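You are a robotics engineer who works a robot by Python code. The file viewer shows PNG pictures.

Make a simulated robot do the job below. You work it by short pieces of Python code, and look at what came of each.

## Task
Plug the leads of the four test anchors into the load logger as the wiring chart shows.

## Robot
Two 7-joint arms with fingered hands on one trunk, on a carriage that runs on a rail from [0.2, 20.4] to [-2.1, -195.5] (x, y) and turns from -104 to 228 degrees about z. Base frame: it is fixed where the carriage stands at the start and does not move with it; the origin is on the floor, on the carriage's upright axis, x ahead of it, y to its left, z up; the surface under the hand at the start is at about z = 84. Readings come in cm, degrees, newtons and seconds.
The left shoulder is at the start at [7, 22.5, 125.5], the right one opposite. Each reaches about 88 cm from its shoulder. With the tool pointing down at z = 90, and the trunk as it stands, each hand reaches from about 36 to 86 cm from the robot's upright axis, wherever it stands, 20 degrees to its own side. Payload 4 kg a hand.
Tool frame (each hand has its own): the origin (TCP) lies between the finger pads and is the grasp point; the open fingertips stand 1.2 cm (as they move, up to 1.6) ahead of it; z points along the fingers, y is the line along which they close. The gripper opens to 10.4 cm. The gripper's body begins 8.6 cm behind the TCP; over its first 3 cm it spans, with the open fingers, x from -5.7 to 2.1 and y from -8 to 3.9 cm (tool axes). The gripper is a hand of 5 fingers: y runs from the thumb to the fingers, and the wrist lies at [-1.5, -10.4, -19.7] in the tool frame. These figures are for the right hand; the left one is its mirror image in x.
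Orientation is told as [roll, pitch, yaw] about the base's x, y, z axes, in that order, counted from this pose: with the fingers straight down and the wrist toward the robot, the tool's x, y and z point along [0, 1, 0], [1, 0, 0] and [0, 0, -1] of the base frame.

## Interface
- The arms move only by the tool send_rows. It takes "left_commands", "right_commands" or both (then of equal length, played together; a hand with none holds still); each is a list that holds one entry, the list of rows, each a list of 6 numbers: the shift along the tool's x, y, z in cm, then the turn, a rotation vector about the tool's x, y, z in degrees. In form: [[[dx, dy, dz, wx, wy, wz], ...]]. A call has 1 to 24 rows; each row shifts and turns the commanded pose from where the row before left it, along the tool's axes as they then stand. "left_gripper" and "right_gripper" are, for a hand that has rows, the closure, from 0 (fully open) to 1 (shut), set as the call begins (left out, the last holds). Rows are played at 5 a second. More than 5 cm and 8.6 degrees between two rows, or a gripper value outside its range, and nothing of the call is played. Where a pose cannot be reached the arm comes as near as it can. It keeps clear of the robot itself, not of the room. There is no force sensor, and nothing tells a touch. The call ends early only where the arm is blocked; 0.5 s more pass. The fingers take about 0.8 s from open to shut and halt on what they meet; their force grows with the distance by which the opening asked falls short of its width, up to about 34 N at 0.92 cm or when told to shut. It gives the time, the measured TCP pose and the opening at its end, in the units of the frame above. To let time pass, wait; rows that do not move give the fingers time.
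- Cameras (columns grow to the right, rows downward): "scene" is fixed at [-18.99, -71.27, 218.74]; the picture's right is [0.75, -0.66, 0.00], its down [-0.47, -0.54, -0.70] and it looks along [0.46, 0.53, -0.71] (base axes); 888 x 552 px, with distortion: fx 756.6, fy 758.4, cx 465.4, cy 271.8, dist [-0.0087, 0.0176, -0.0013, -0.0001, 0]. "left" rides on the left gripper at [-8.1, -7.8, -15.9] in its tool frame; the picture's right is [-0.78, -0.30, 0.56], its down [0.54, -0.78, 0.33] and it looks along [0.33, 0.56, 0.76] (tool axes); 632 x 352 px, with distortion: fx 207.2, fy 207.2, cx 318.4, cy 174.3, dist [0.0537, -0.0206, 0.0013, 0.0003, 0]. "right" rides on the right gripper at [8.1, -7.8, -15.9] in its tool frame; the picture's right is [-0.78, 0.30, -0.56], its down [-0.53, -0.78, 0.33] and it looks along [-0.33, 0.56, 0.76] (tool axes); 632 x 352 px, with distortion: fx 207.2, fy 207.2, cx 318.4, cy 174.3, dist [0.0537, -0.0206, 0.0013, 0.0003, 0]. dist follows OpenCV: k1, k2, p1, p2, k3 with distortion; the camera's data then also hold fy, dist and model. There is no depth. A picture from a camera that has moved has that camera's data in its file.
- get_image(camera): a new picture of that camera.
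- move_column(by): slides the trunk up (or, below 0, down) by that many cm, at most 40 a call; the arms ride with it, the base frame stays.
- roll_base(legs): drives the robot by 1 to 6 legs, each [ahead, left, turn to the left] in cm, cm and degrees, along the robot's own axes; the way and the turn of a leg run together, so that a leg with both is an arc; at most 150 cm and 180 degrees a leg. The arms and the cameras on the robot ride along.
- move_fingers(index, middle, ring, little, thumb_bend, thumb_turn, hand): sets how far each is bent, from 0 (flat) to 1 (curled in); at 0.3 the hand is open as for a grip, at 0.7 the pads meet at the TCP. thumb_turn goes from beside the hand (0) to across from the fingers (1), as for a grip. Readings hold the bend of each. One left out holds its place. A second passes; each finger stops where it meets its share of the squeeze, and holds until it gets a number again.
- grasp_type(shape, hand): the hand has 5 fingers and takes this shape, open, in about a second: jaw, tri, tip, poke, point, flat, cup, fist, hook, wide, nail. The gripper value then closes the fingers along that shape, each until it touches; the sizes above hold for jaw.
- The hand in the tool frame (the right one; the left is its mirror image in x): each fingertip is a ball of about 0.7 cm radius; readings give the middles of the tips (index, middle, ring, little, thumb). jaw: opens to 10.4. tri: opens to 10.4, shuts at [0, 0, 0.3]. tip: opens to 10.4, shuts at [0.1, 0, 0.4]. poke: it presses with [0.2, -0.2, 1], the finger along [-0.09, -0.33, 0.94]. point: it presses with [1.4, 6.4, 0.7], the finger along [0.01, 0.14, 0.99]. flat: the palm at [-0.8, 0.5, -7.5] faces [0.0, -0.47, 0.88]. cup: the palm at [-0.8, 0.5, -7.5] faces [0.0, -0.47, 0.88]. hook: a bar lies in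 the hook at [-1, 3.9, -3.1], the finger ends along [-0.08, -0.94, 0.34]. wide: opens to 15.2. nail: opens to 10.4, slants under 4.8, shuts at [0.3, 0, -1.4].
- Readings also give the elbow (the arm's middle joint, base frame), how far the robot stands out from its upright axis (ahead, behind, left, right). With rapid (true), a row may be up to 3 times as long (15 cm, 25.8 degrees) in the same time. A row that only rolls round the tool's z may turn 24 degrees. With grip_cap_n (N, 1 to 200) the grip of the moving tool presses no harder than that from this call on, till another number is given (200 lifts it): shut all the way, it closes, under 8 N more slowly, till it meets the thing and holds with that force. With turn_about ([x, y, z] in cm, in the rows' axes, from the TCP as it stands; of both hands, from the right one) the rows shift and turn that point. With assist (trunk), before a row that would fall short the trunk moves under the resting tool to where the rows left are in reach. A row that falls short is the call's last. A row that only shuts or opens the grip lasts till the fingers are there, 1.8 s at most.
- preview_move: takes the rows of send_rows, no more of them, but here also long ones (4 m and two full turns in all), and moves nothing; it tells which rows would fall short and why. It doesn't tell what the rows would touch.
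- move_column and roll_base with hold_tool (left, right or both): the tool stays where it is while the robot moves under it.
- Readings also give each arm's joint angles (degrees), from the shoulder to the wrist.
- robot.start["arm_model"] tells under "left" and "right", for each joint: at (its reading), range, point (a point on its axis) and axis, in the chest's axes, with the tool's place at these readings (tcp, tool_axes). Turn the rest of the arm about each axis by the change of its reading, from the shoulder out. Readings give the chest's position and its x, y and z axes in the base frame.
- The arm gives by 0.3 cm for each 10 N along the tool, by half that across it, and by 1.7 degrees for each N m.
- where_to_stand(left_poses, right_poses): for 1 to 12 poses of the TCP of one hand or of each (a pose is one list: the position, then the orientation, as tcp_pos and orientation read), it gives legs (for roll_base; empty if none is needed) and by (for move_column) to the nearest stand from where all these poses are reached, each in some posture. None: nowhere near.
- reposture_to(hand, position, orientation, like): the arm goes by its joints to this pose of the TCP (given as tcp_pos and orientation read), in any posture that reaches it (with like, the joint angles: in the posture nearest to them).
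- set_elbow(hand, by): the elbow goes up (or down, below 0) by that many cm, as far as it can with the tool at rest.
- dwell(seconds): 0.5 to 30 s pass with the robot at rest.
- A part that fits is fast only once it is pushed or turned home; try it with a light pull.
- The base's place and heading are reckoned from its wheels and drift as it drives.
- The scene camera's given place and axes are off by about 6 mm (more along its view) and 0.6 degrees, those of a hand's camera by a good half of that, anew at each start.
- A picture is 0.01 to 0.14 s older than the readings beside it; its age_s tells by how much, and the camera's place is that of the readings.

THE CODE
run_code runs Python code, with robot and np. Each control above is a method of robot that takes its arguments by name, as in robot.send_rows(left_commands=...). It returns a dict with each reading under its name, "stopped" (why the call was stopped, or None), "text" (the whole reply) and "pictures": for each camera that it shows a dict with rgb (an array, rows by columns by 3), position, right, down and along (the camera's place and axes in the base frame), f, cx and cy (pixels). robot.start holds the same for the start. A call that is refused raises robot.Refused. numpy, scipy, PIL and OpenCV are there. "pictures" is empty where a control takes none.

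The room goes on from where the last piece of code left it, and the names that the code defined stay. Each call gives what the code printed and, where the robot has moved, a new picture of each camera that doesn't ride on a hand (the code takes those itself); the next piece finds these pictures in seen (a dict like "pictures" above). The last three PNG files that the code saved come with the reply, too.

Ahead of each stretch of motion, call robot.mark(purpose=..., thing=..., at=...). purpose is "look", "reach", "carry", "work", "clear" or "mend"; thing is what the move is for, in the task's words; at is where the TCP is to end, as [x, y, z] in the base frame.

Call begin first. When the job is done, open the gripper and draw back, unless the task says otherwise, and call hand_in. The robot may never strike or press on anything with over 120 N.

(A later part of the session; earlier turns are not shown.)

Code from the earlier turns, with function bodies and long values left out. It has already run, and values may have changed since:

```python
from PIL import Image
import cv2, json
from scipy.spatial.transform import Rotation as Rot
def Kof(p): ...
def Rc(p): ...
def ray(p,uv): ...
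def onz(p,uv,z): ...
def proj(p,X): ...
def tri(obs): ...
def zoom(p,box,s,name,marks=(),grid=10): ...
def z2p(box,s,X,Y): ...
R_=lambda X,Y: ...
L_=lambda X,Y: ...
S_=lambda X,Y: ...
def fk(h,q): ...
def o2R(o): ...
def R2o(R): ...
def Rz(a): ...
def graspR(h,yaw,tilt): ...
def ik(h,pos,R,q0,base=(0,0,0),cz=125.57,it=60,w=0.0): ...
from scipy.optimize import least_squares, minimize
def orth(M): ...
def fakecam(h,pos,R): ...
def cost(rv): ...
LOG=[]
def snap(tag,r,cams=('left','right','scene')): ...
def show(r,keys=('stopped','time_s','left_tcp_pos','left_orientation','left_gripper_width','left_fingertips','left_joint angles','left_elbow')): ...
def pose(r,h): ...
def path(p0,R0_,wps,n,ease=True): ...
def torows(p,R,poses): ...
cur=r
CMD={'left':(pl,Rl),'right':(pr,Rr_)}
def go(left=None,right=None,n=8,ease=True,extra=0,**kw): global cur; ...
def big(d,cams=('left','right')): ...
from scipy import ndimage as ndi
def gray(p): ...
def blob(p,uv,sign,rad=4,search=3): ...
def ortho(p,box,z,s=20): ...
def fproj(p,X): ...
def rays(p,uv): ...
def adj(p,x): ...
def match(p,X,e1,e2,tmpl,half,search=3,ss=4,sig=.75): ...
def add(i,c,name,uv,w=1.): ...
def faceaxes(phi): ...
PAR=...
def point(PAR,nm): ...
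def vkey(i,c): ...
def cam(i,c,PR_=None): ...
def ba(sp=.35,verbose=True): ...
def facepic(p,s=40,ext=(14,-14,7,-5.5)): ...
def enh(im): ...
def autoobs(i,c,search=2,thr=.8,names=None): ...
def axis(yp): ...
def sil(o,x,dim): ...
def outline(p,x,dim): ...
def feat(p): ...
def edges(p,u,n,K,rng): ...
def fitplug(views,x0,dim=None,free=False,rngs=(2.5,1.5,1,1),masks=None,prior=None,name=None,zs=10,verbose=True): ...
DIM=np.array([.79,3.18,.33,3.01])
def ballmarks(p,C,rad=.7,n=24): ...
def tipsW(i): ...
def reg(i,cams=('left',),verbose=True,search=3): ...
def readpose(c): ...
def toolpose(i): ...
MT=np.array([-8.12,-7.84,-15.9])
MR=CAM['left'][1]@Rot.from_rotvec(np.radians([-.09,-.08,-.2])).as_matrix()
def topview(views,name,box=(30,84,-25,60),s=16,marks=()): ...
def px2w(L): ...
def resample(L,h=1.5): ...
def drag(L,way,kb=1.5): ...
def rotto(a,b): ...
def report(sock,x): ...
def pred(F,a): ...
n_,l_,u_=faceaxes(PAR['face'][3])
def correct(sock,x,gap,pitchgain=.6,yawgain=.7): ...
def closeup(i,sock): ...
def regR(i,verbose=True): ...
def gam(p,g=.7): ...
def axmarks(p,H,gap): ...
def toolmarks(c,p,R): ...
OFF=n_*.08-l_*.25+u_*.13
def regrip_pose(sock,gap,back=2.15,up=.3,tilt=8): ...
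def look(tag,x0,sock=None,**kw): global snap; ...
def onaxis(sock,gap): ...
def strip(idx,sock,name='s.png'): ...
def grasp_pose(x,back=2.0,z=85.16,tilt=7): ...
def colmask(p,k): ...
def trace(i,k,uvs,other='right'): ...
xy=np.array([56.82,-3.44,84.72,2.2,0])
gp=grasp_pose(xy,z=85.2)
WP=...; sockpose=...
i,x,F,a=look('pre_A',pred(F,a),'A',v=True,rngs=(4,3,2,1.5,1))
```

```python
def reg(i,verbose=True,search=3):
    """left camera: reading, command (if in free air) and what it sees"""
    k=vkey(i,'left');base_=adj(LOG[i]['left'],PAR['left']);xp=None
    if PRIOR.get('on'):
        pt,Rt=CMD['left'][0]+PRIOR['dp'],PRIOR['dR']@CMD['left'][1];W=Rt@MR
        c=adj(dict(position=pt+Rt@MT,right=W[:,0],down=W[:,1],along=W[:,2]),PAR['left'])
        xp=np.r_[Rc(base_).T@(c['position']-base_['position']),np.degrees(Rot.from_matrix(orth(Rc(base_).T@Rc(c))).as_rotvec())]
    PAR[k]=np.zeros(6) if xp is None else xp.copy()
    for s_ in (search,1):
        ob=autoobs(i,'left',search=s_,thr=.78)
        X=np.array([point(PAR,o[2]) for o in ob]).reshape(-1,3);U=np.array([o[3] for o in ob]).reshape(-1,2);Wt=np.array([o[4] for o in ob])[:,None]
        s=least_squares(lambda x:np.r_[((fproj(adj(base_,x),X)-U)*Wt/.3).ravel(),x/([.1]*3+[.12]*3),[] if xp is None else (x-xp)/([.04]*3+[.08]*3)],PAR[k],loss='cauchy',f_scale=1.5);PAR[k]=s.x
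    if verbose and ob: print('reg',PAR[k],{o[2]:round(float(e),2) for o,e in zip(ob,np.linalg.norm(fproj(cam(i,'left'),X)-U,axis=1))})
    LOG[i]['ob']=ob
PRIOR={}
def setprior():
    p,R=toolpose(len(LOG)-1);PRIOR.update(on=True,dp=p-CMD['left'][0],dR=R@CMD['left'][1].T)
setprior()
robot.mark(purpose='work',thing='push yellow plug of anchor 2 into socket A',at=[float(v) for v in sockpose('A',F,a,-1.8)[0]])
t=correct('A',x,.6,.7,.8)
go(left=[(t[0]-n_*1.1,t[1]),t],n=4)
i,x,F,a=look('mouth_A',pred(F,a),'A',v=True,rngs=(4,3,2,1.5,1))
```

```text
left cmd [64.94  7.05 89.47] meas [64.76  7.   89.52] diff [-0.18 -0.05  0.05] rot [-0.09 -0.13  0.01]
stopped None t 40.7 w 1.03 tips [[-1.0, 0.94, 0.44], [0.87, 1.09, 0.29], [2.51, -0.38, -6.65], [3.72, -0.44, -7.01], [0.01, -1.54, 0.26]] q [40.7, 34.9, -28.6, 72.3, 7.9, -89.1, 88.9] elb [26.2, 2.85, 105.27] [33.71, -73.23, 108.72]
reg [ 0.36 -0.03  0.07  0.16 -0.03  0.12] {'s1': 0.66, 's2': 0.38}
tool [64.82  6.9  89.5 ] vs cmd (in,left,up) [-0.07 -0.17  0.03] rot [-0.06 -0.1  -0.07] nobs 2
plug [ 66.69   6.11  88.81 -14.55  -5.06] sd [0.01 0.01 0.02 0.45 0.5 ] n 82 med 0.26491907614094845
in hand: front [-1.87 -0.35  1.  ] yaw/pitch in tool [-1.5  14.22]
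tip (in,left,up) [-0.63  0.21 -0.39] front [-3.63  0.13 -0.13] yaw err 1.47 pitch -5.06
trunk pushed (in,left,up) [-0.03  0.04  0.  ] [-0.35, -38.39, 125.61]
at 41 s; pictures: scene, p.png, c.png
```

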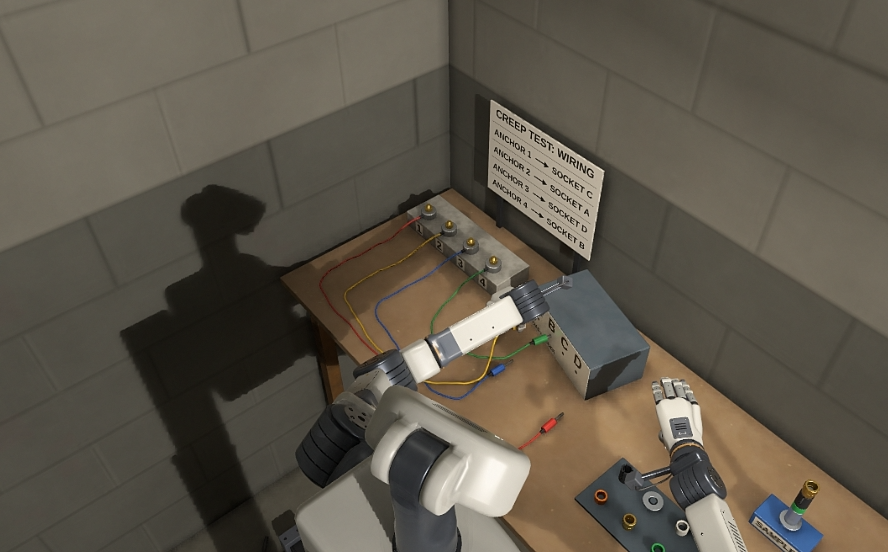

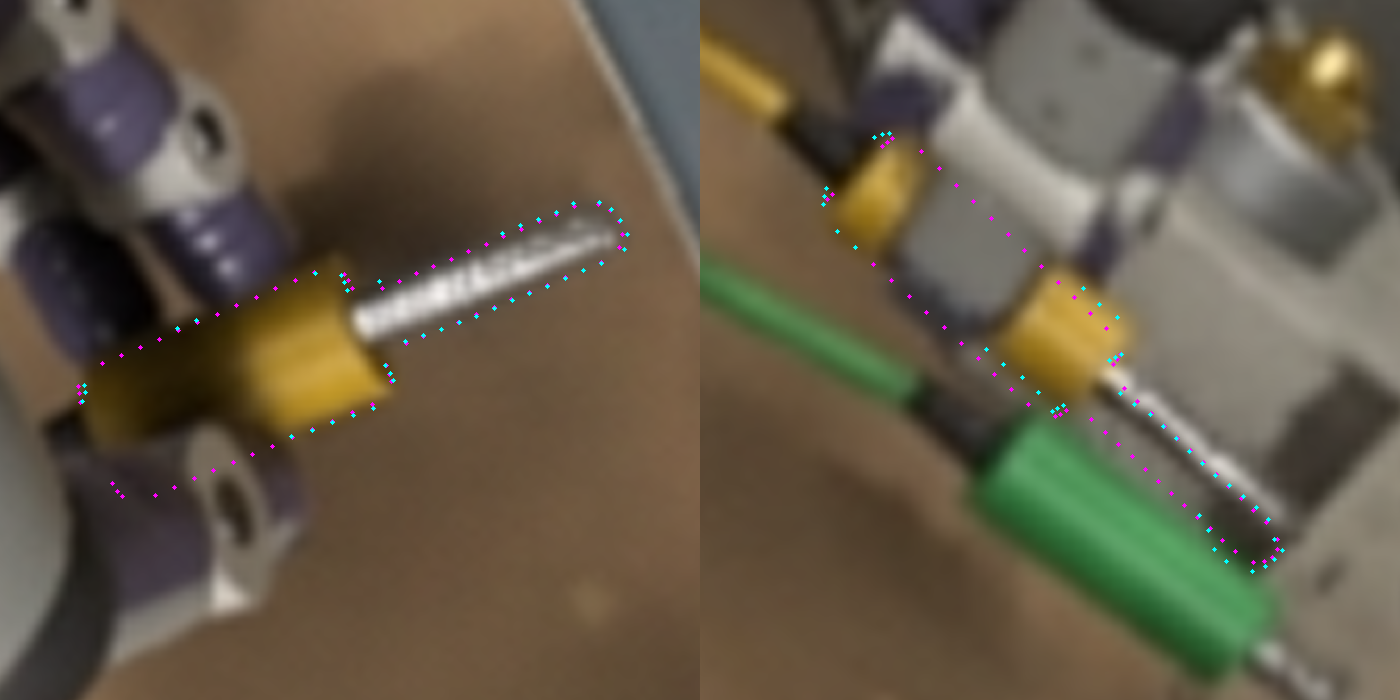

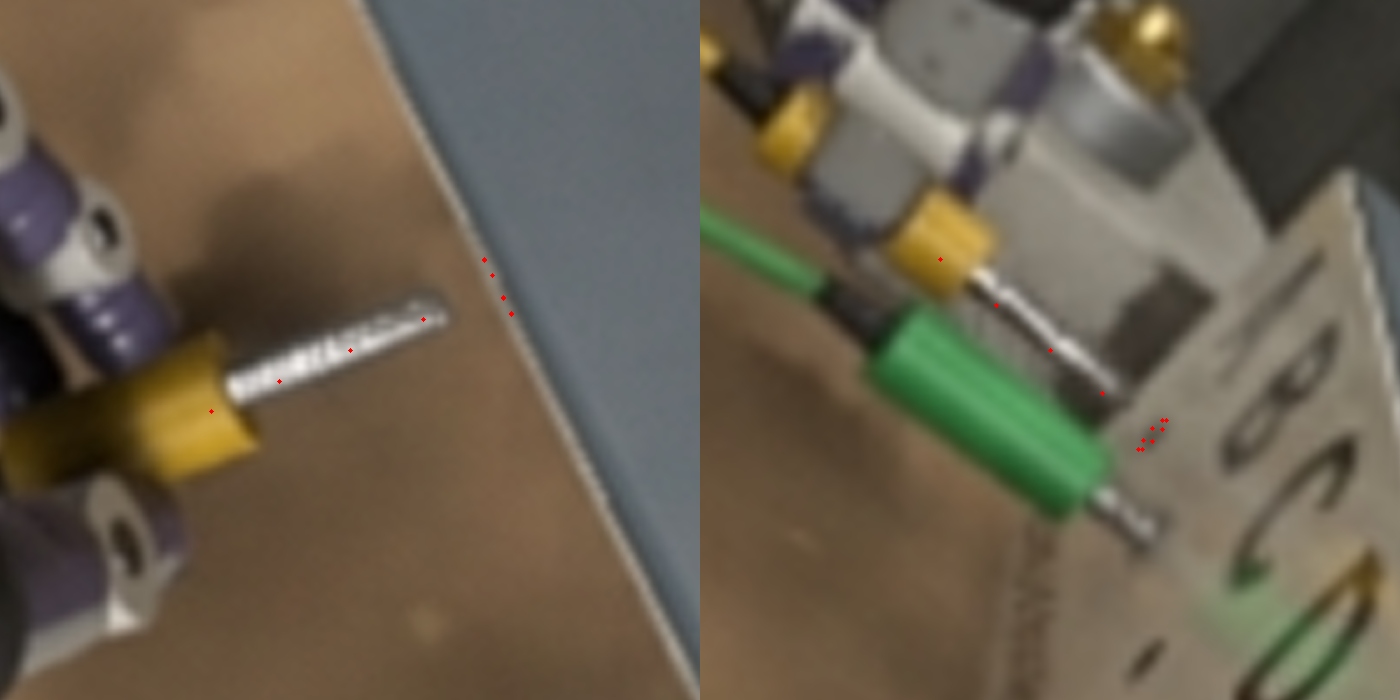

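```python
Fp,ap=LOG[i-1]['F'],LOG[i-1]['a']
x0=pred(Fp,ap)(*toolpose(i));report('A',x0)
i,x,F,a=look('mouth_A2',pred(Fp,ap),'A',rngs=(1.25,1,1))
zoom(gam(cam(i,'right')),(160,35,220,95),20,'r.png',axmarks(cam(i,'right'),point(PAR,'A'),3.62))
zoom(gam(cam(i,'left')),(315,170,385,230),18,'l.png',axmarks(cam(i,'left'),point(PAR,'A'),3.62))
```

```text
tip (in,left,up) [-0.59  0.04  0.04] front [-3.6   0.06  0.06] yaw err -0.42 pitch -0.39
tool [64.82  6.9  89.5 ] vs cmd (in,left,up) [-0.08 -0.18  0.03] rot [-0.07 -0.1  -0.07] nobs 2
plug [ 66.67   5.95  89.16 -16.01  -1.26] sd [0.01 0.01 0.02 0.45 0.81] n 78 med 0.2083181593787789
in hand: front [-1.94 -0.5   0.66] yaw/pitch in tool [-2.98 10.43]
tip (in,left,up) [-0.6  -0.02  0.16] front [-3.61 -0.02  0.22] yaw err 0.0 pitch -1.26
trunk pushed (in,left,up) [0.02 0.01 0.02] [-0.35, -38.39, 125.61]
at 41 s; pictures: c.png, r.png, l.png
```

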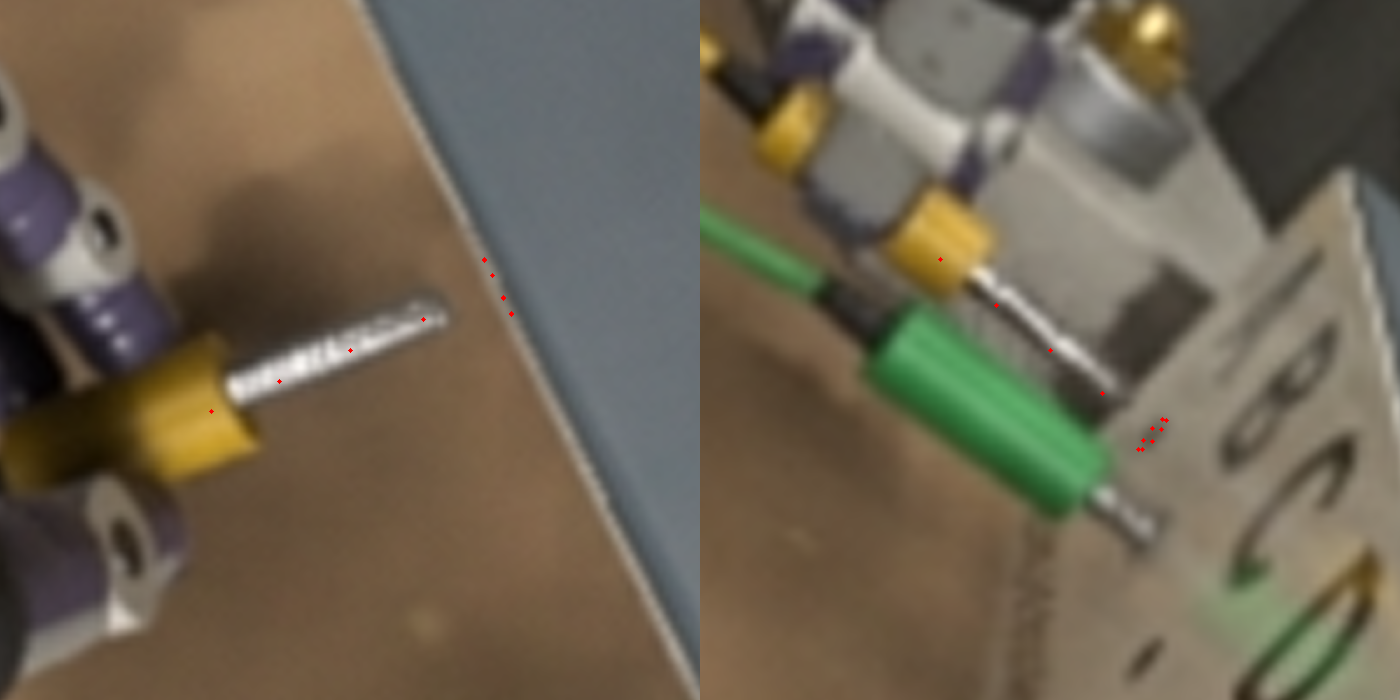

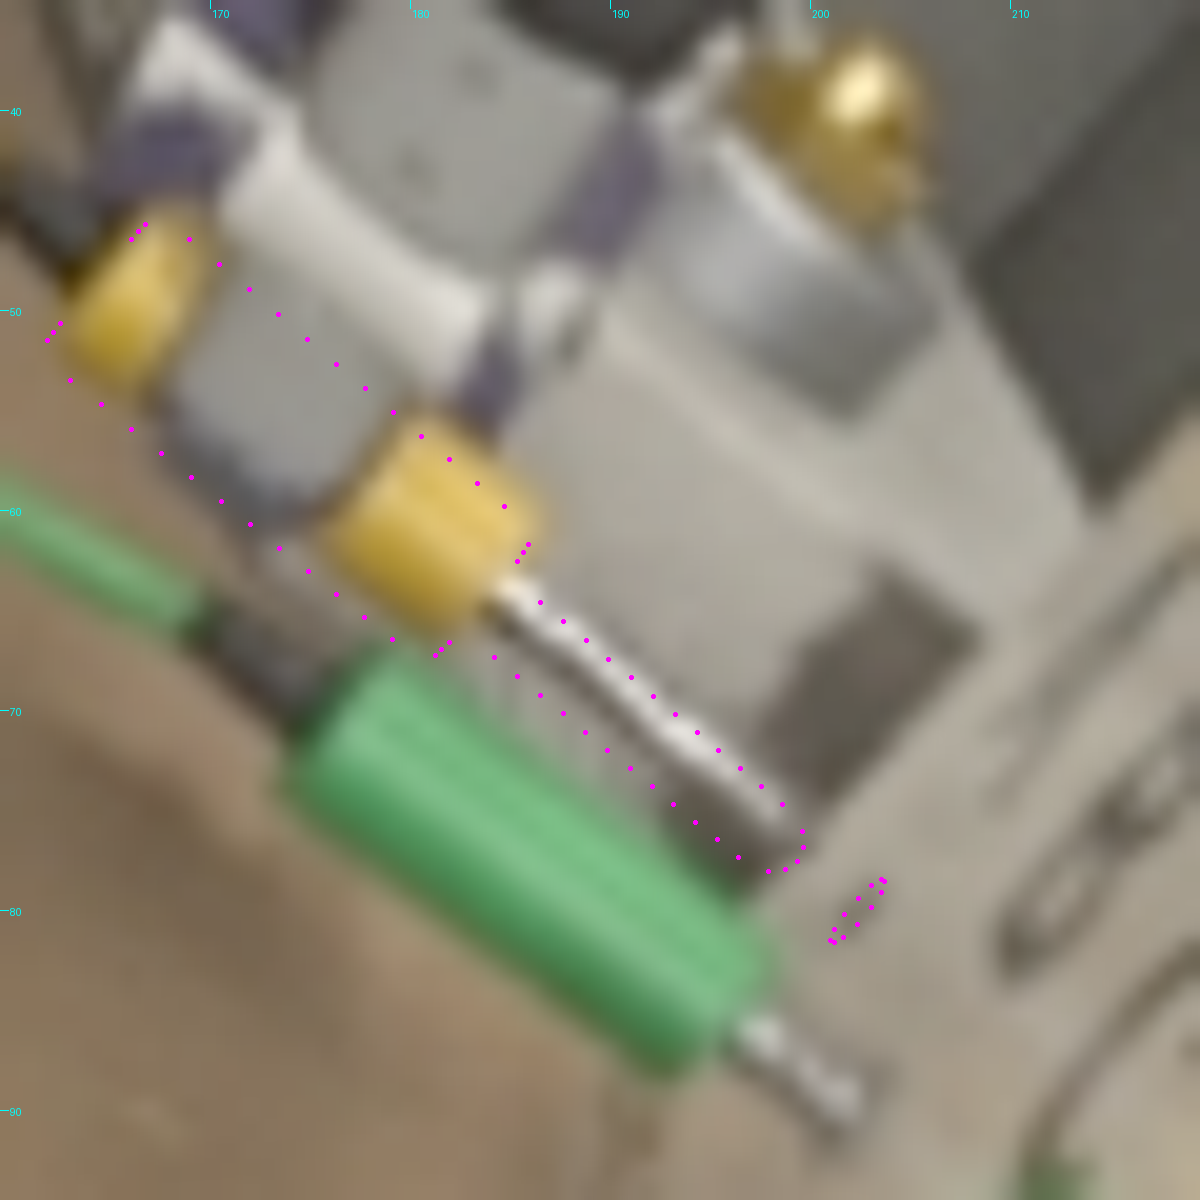

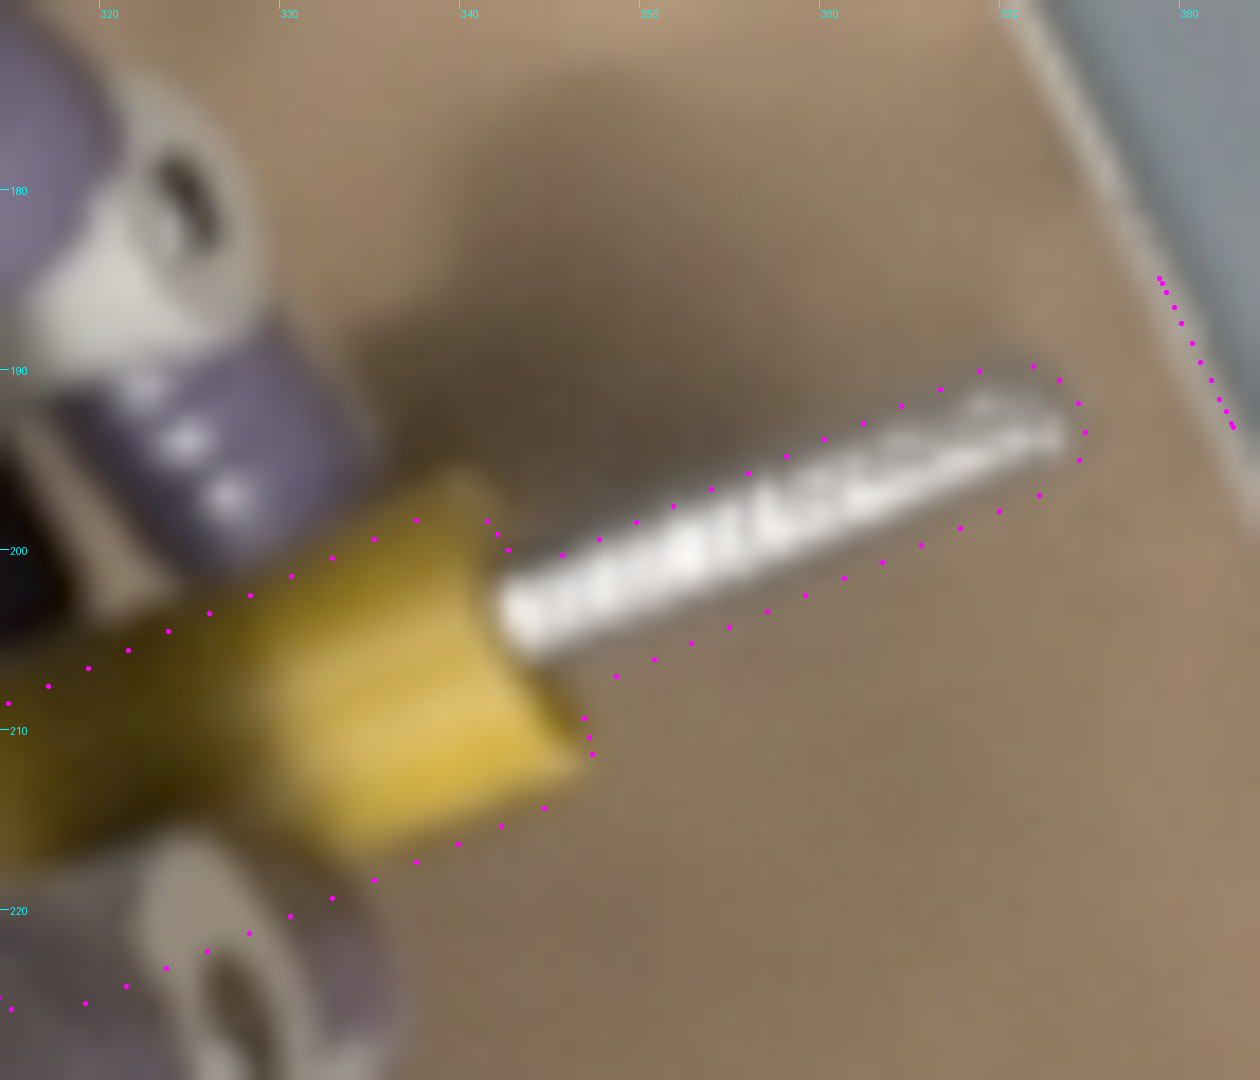

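```python
p,R=CMD['left'];PRIOR['dp']=PRIOR['dp']+u_*.13;Fp=Fp.copy()
go(left=[(p+n_*.4-u_*.19+l_*.02,R)],n=2)
i,x,F,a=look('mouth_A3',onaxis('A',3.2),'A',v=True,rngs=(1.25,1,1))
zoom(gam(cam(i,'right')),(160,35,220,95),20,'r.png',axmarks(cam(i,'right'),point(PAR,'A'),3.22))
zoom(gam(cam(i,'left')),(315,170,385,230),18,'l.png',axmarks(cam(i,'left'),point(PAR,'A'),3.22))
```

```text
left cmd [65.33  6.95 89.28] meas [65.2   6.75 89.45] diff [-0.13 -0.2   0.17] rot [-0.09 -0.13  0.01]
stopped None t 41.4 w 1.03 tips [[-1.0, 0.94, 0.44], [0.87, 1.09, 0.29], [2.51, -0.38, -6.65], [3.72, -0.44, -7.01], [0.01, -1.54, 0.26]] q [41.4, 34.2, -28.9, 71.0, 7.5, -88.6, 88.8] elb [26.83, 2.74, 105.48] [33.71, -73.23, 108.72]
reg [ 0.06  0.01  0.09  0.01  0.06 -0.03] {'s1': 0.11, 's2': 0.54}
tool [65.26  6.76 89.4 ] vs cmd (in,left,up) [-0.01 -0.2   0.12] rot [-0.07 -0.14 -0.1 ] nobs 2
plug [ 67.1    5.84  89.   -16.42  -0.1 ] sd [0.01 0.01 0.02 0.46 0.81] n 74 med 0.252454887711822
in hand: front [-1.91 -0.48  0.71] yaw/pitch in tool [-3.35  9.3 ]
tip (in,left,up) [-0.15 -0.03  0.06] front [-3.16 -0.01  0.06] yaw err -0.4 pitch -0.1
trunk pushed (in,left,up) [-0.01  0.02 -0.05] [-0.33, -38.4, 125.61]
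at 41 s; pictures: scene, c.png, r.png, l.png
```

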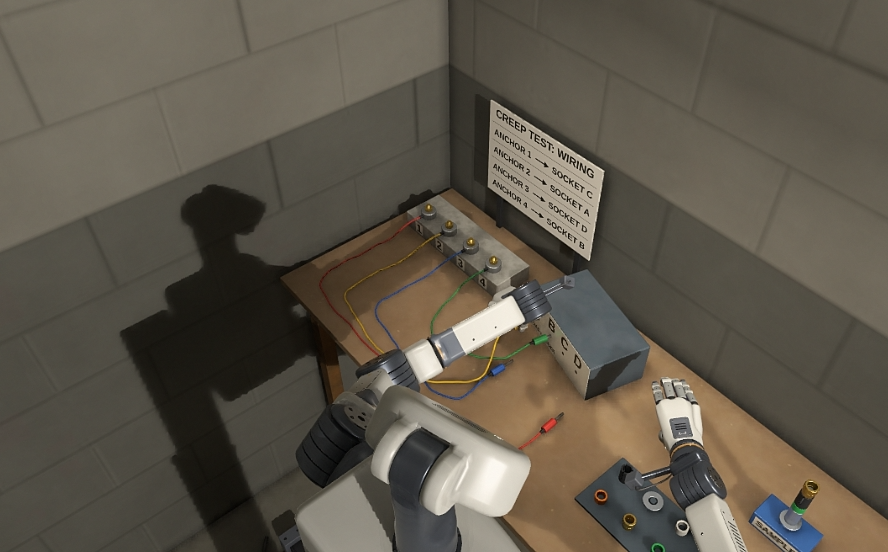

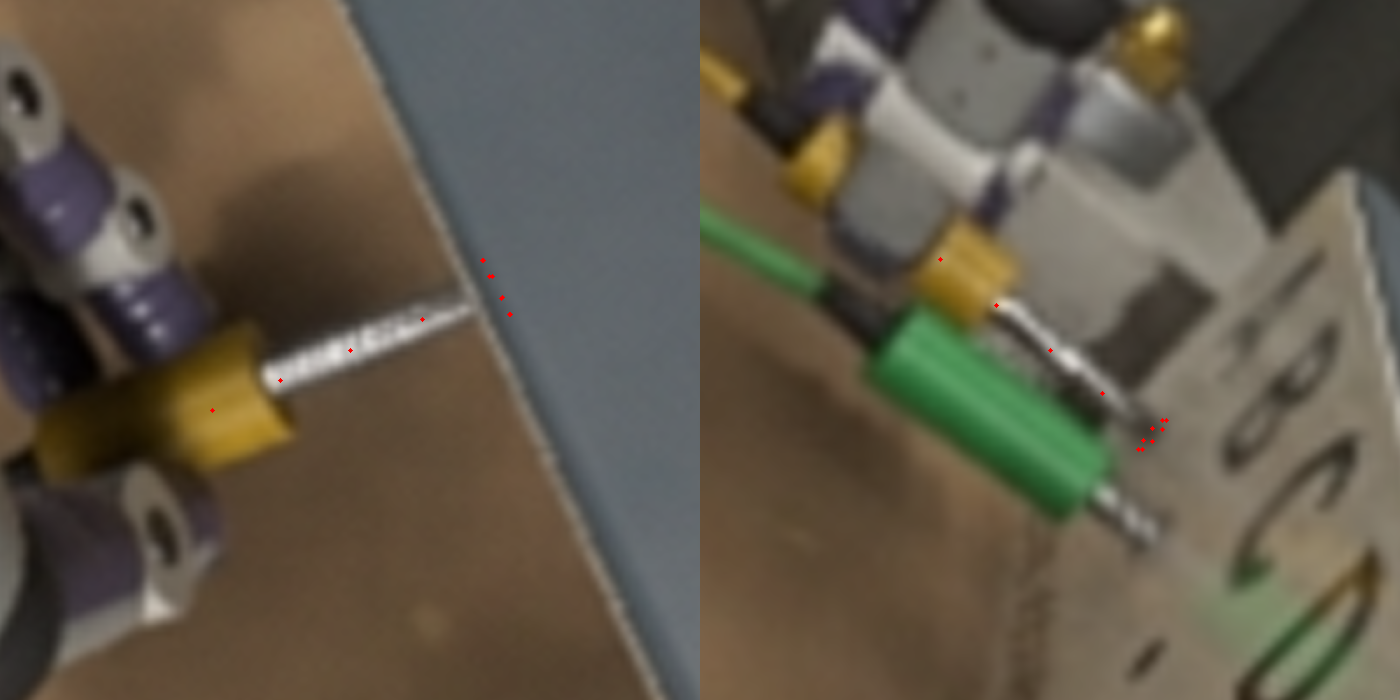

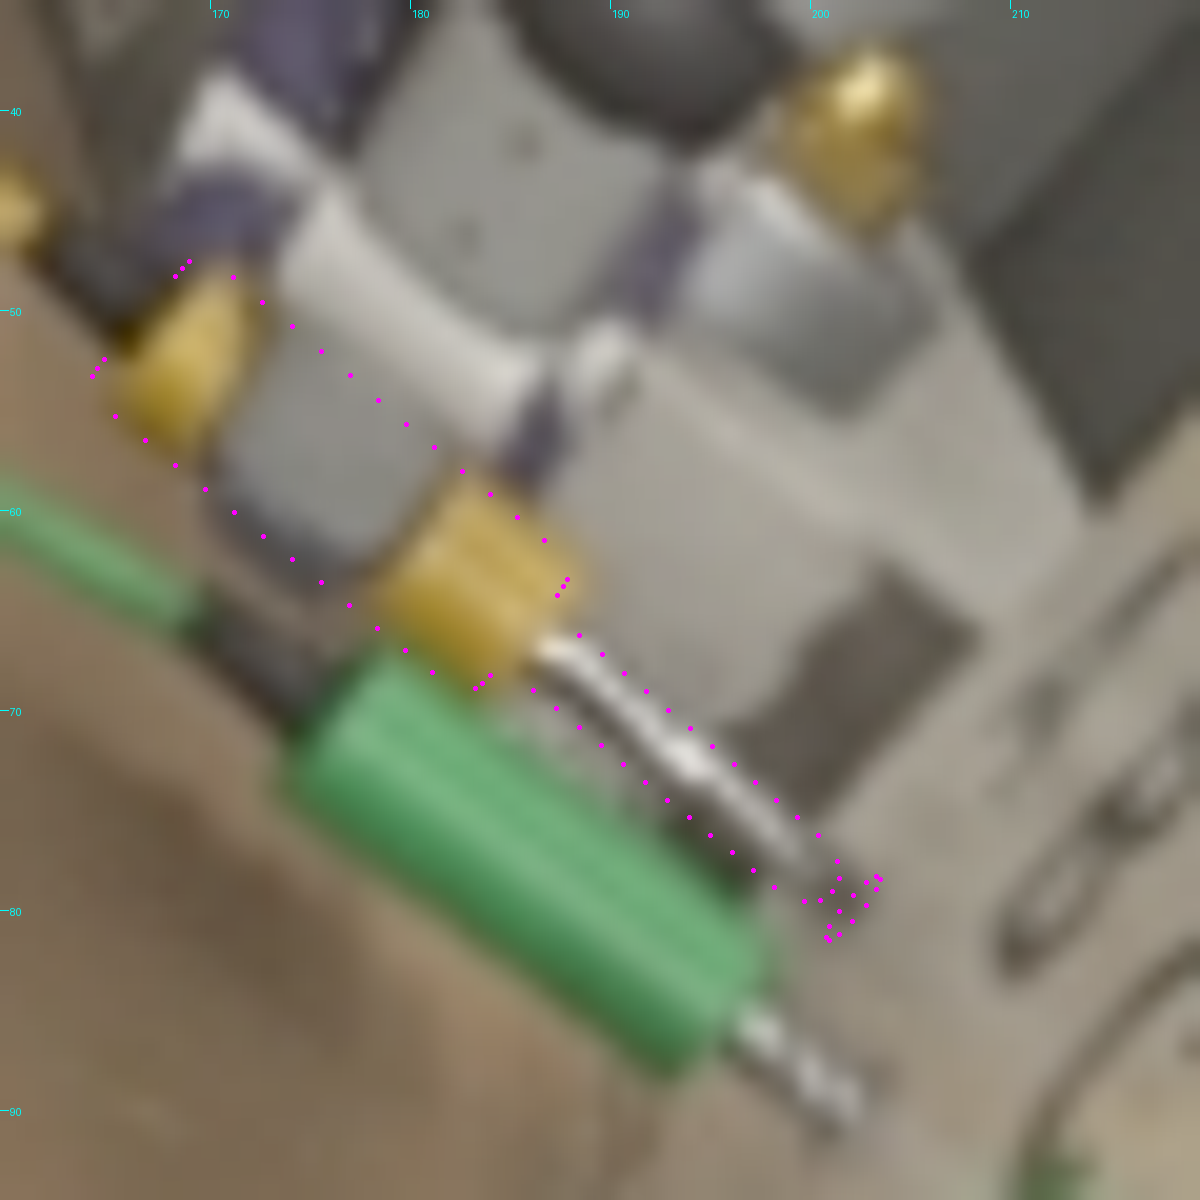

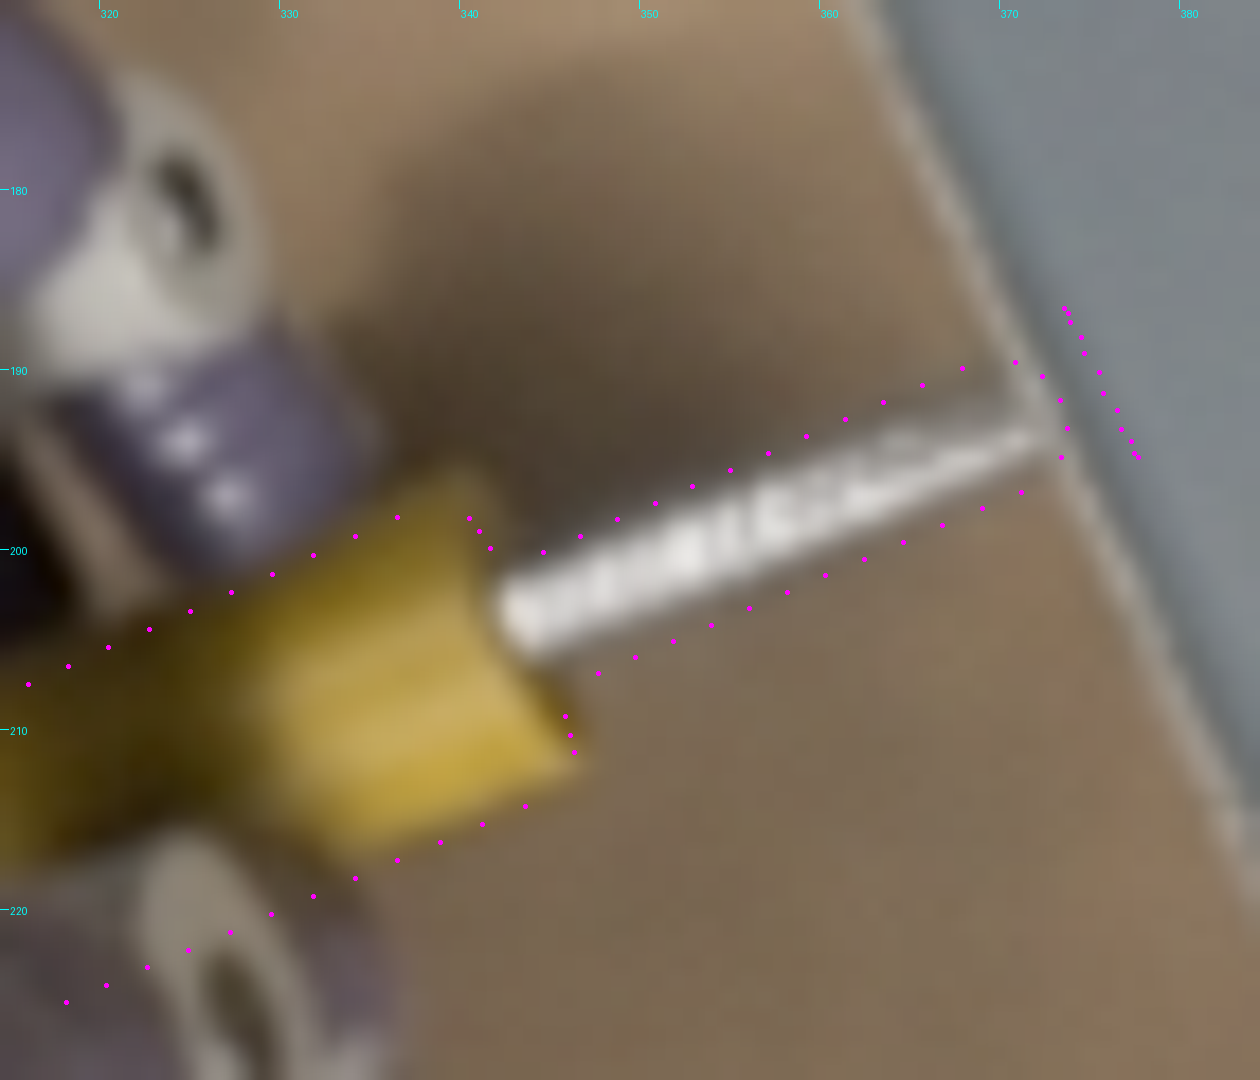

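```python
p,R=CMD['left'];PRIOR['on']=False;pm=p.copy()
go(left=[(p+n_*.4-u_*.03,R),(p+n_*1.55-u_*.04,R)],n=5)
i,x,F,a=look('in_A',onaxis('A',1.65),'A',v=True,rngs=(1.5,1.25,1));strip([i-1,i],'A')
```

```text
left cmd [66.82  6.53 89.24] meas [66.28  6.56 89.36] diff [-0.54  0.03  0.12] rot [-0.12  0.19  0.11]
stopped None t 42.7 w 1.03 tips [[-0.94, 0.91, 0.41], [0.94, 1.12, 0.26], [2.51, -0.38, -6.65], [3.72, -0.44, -7.01], [0.06, -1.54, 0.23]] q [43.7, 32.3, -29.6, 66.7, 6.7, -87.2, 88.3] elb [28.03, 1.43, 105.73] [33.71, -73.23, 108.72]
reg [ 0.08 -0.02 -0.08 -0.02  0.01 -0.03] {'s1': 0.12, 's2': 0.17}
tool [66.46  6.5  89.32] vs cmd (in,left,up) [-0.34 -0.13  0.08] rot [-0.07 -0.02  0.09] nobs 2
plug [ 68.63   5.36  88.94 -18.58  -1.61] sd [0.02 0.02 0.02 1.02 1.18] n 34 med 0.13775130565068291
in hand: front [-2.28 -0.62  0.75] yaw/pitch in tool [-5.75 10.7 ]
tip (in,left,up) [ 1.45 -0.18 -0.09] front [-1.56 -0.04 -0.  ] yaw err -2.56 pitch -1.61
trunk pushed (in,left,up) [-0.11 -0.05  0.02] [-0.55, -38.3, 125.59]
at 43 s; pictures: scene, p.png, c.png, s.png
```

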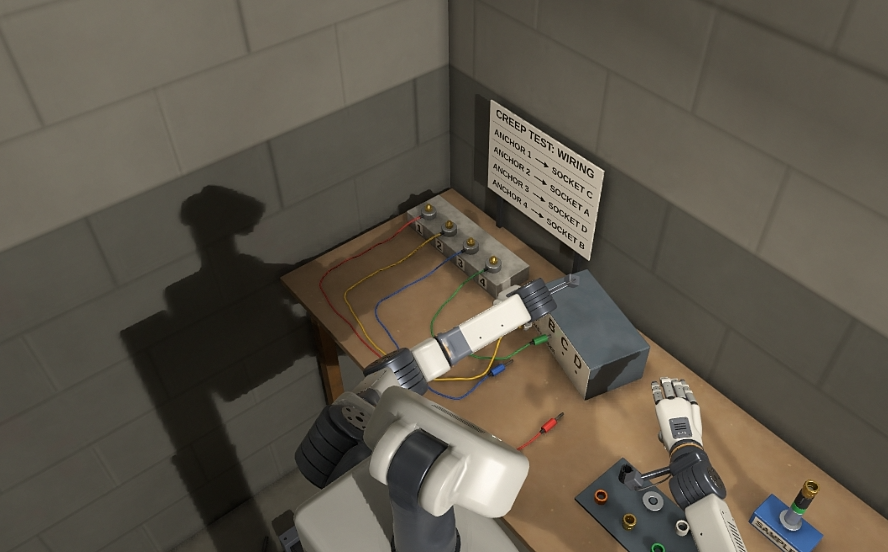

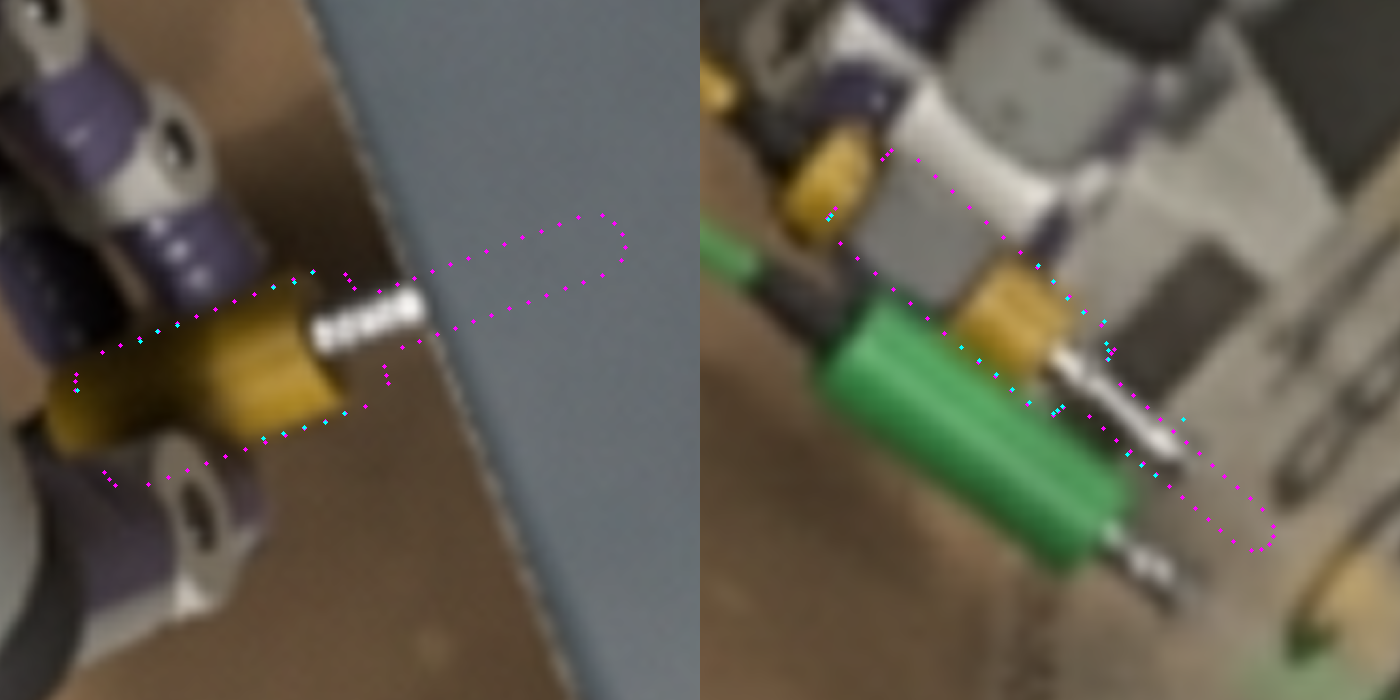

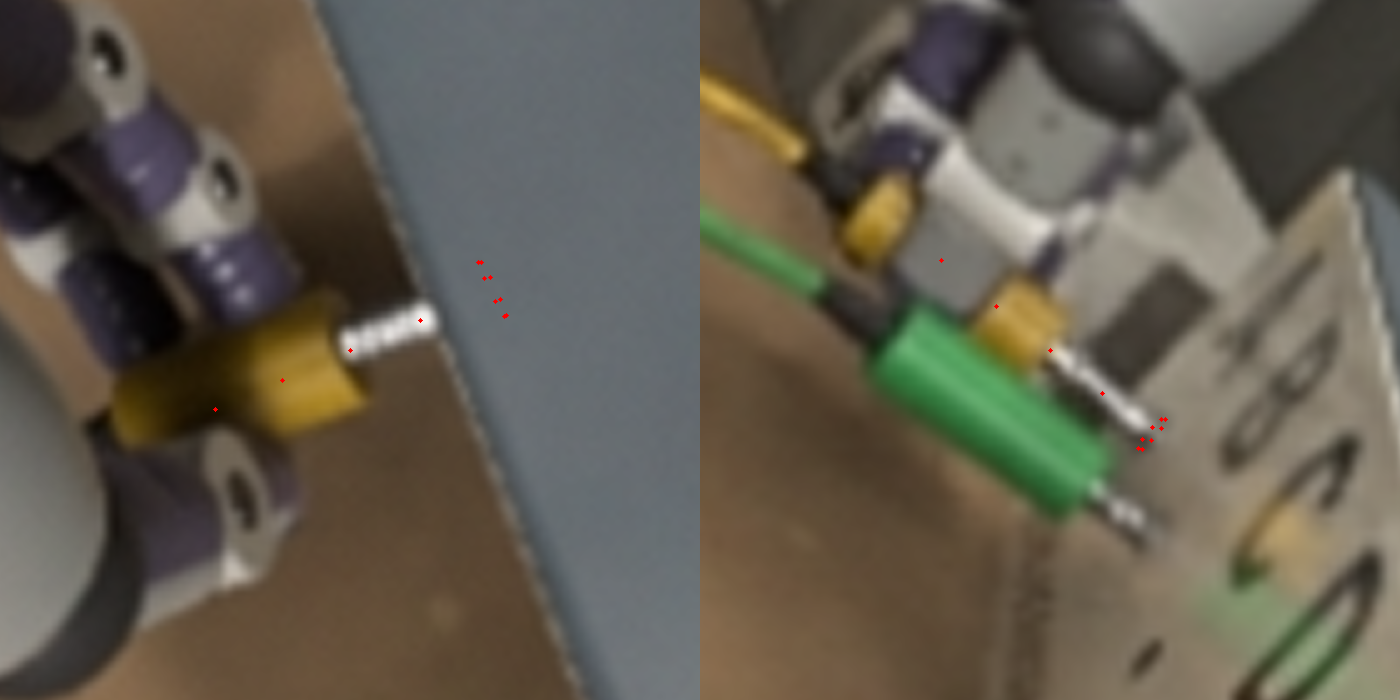

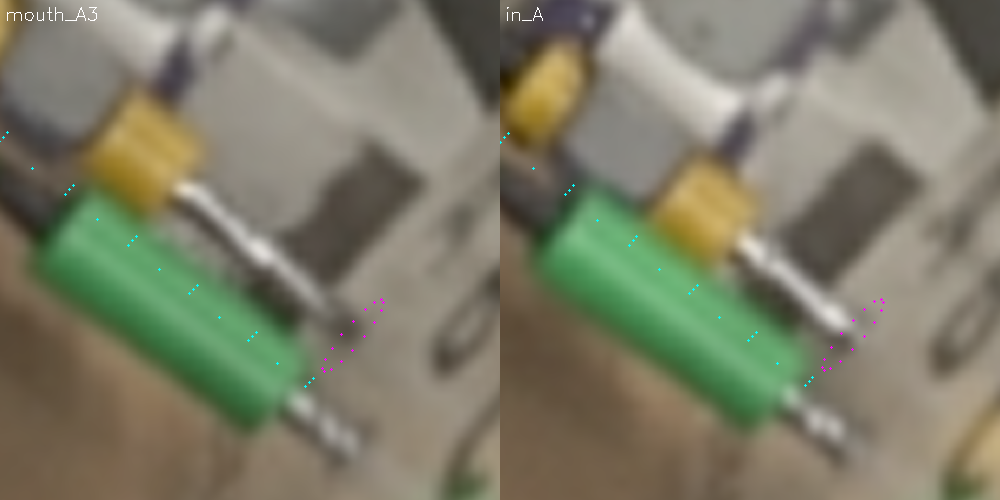

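```python
def depth(i,sock,cams=('left','right')):
    """gap between the plug's body and the face, plug taken to lie on the socket's axis"""
    col={'A':'y','B':'g','C':'r','D':'b'}[sock];H=point(PAR,sock);out={}
    for c in cams:
        p=cam(i,c);m=colmask(p,col);ts=np.arange(-4,0,.02);o=p['position'];w=(o-H)-n_*((o-H)@n_);w/=np.linalg.norm(w);s=np.cross(n_,w)
        v=0
        for ang in np.radians([-45,-30,30,45]):
            q=fproj(p,H+ts[:,None]*n_+.78*(w*np.cos(ang)+s*np.sin(ang)));v=v+ndi.map_coordinates(m,[q[:,1],q[:,0]],order=1)
        g=-np.gradient(ndi.gaussian_filter1d(v,4));out[c]=round(float(-ts[g.argmax()]),2)
    return out
for j in range(len(LOG)):
    if LOG[j]['tag'] in('in_B','home_B','regrip_B','push_B2','pull_B','pre_yellow'): print(LOG[j]['tag'],depth(j,'B'))
print(depth(i-1,'A'),depth(i,'A'))
go(left=[(pm+n_*2.7-u_*.04-l_*.07,R)],n=4,grip_cap_n=30)
i=len(LOG);d=snap('home_A',cur);regR(i);reg(i);print(depth(i,'A'),np.array([n_,l_,u_])@(toolpose(i)[0]-CMD['left'][0]));closeup(i,'A');strip([i-2,i-1,i],'A')
```

```text
in_B {'left': 2.06, 'right': 2.12}
home_B {'left': 1.14, 'right': 1.26}
regrip_B {'left': 1.16, 'right': 1.32}
push_B2 {'left': 1.18, 'right': 1.2}
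pull_B {'left': 1.1, 'right': 1.18}
pre_yellow {'left': 1.14, 'right': 1.18}
{'left': 2.94, 'right': 3.08} {'left': 1.86, 'right': 2.1}
left cmd [67.9   6.14 89.24] meas [66.92  6.53 89.53] diff [-0.98  0.39  0.29] rot [0.26 0.51 0.81]
stopped None t 43.9 w 0.42 tips [[-1.0, 0.82, 0.4], [0.53, 0.92, 0.19], [2.49, -0.61, -6.62], [3.74, -0.45, -7.11], [0.45, -1.37, 0.15]] q [45.5, 30.9, -30.0, 63.6, 5.8, -87.0, 88.0] elb [28.95, 0.77, 105.93] [33.71, -73.23, 108.72]
right cam moved [-0.26 -0.03  0.2 ] [-0.07 -0.11  0.06] {'LB': 0.1, 'C': 0.24, 'LC': 0.05, 'D': 0.1, 'LD': 0.19, 's2': 0.29, 's3': 0.8, 's4': 0.25, 's5': 0.03, 's6': 0.13}
reg [ 0.11  0.05 -0.03 -0.03  0.05 -0.01] {'s2': 0.08}
{'left': 1.76, 'right': 1.98} [-0.97  0.1   0.25]
at 44 s; pictures: scene, c.png, s.png
```

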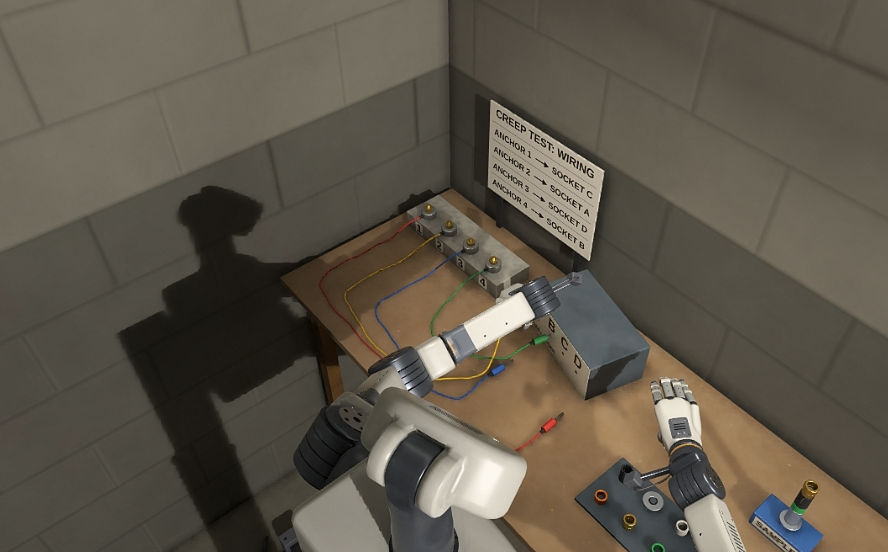

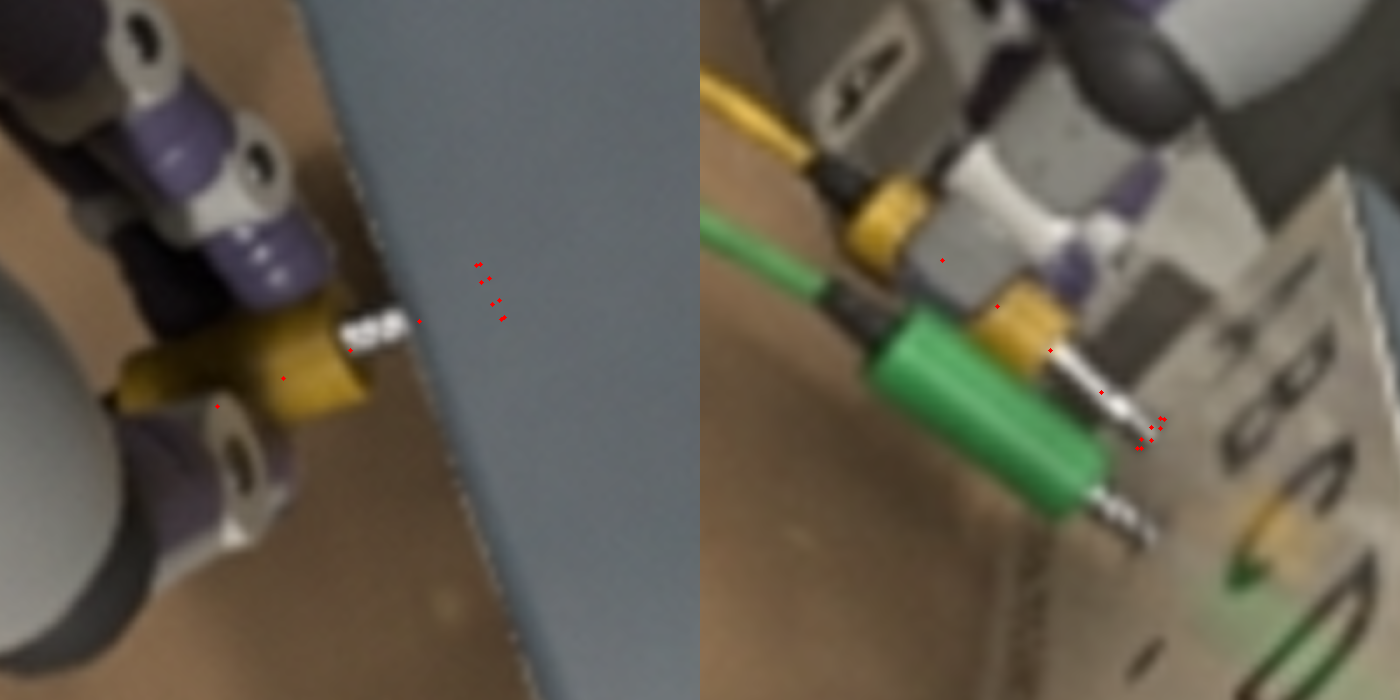

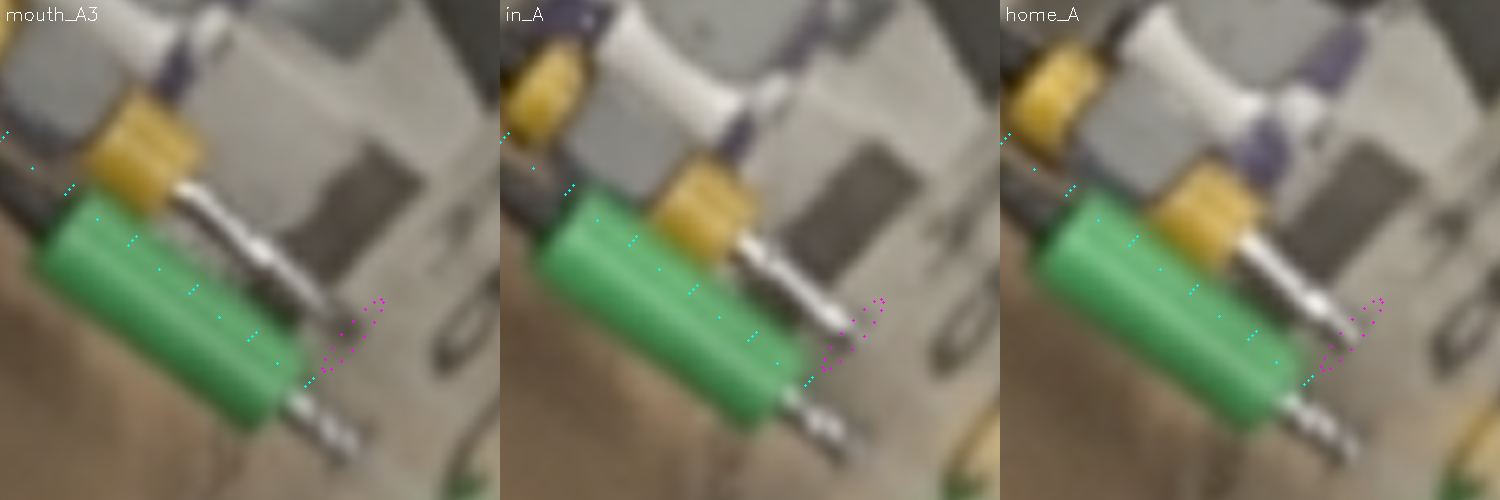

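```python
robot.mark(purpose='mend',thing='straighten yellow plug of anchor 2, cocked in socket A',at=[float(v) for v in pm+n_*1.1])
go(left=[(pm+n_*1.1-u_*.04,R)],n=3,grip_cap_n=12)
def state(tag,sock,zoomit=True):
    global i
    i=len(LOG);d=snap(tag,cur);regR(i,False);reg(i,verbose=False);dp=depth(i,sock);B=np.array([n_,l_,u_]);p_,R_t=toolpose(i)
    print(tag,'gap',dp,'tool-cmd',B@(p_-CMD['left'][0]),'rot',B@np.degrees(Rot.from_matrix(R_t@CMD['left'][1].T).as_rotvec()),'trunk',B@(cam(i,'right')['position']-cam(3,'right')['position']),'tool-sock',B@(p_-point(PAR,sock)),'nobs',len(LOG[i]['ob']))
    g=dp['right'];H=point(PAR,sock);tl=[]
    for c,h in(('left',38),('right',28*45/np.linalg.norm(H-cam(i,'right')['position']))):
        p=cam(i,c);q=fproj(p,H-n_*(g+.7))[0];sc=350/h;M=np.array([[sc,0,350-sc*q[0]],[0,sc,350-sc*q[1]]])
        t=cv2.warpAffine(gam(p)['rgb'],M,(700,700),flags=cv2.INTER_CUBIC)
        for q in axmarks(p,H,g): cv2.circle(t,tuple(np.round(M@np.r_[q,1]).astype(int).tolist()),2,(255,0,255),-1)
        tl.append(t)
    Image.fromarray(np.hstack(tl)).save('st_%s.png'%tag);return g
g=state('relax_A','A')
```

```text
left cmd [66.38  6.65 89.24] meas [66.31  6.59 89.3 ] diff [-0.07 -0.06  0.06] rot [-0.11 -0.23  0.01]
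stopped None t 45.1 w 0.87 tips [[-0.75, 0.78, 0.33], [0.78, 1.01, 0.31], [2.49, -0.61, -6.62], [3.74, -0.45, -7.11], [0.5, -1.44, 0.25]] q [43.2, 32.5, -29.1, 67.7, 6.6, -87.4, 88.3] elb [27.94, 1.83, 105.43] [33.71, -73.23, 108.72]
relax_A gap {'left': 2.24, 'right': 2.44} tool-cmd [ 0.07 -0.15  0.15] rot [-0.17 -0.18 -0.06] trunk [-0.05 -0.01 -0.  ] tool-sock [-4.    0.43  0.45] nobs 2
at 45 s; pictures: scene, st_relax_A.png
```

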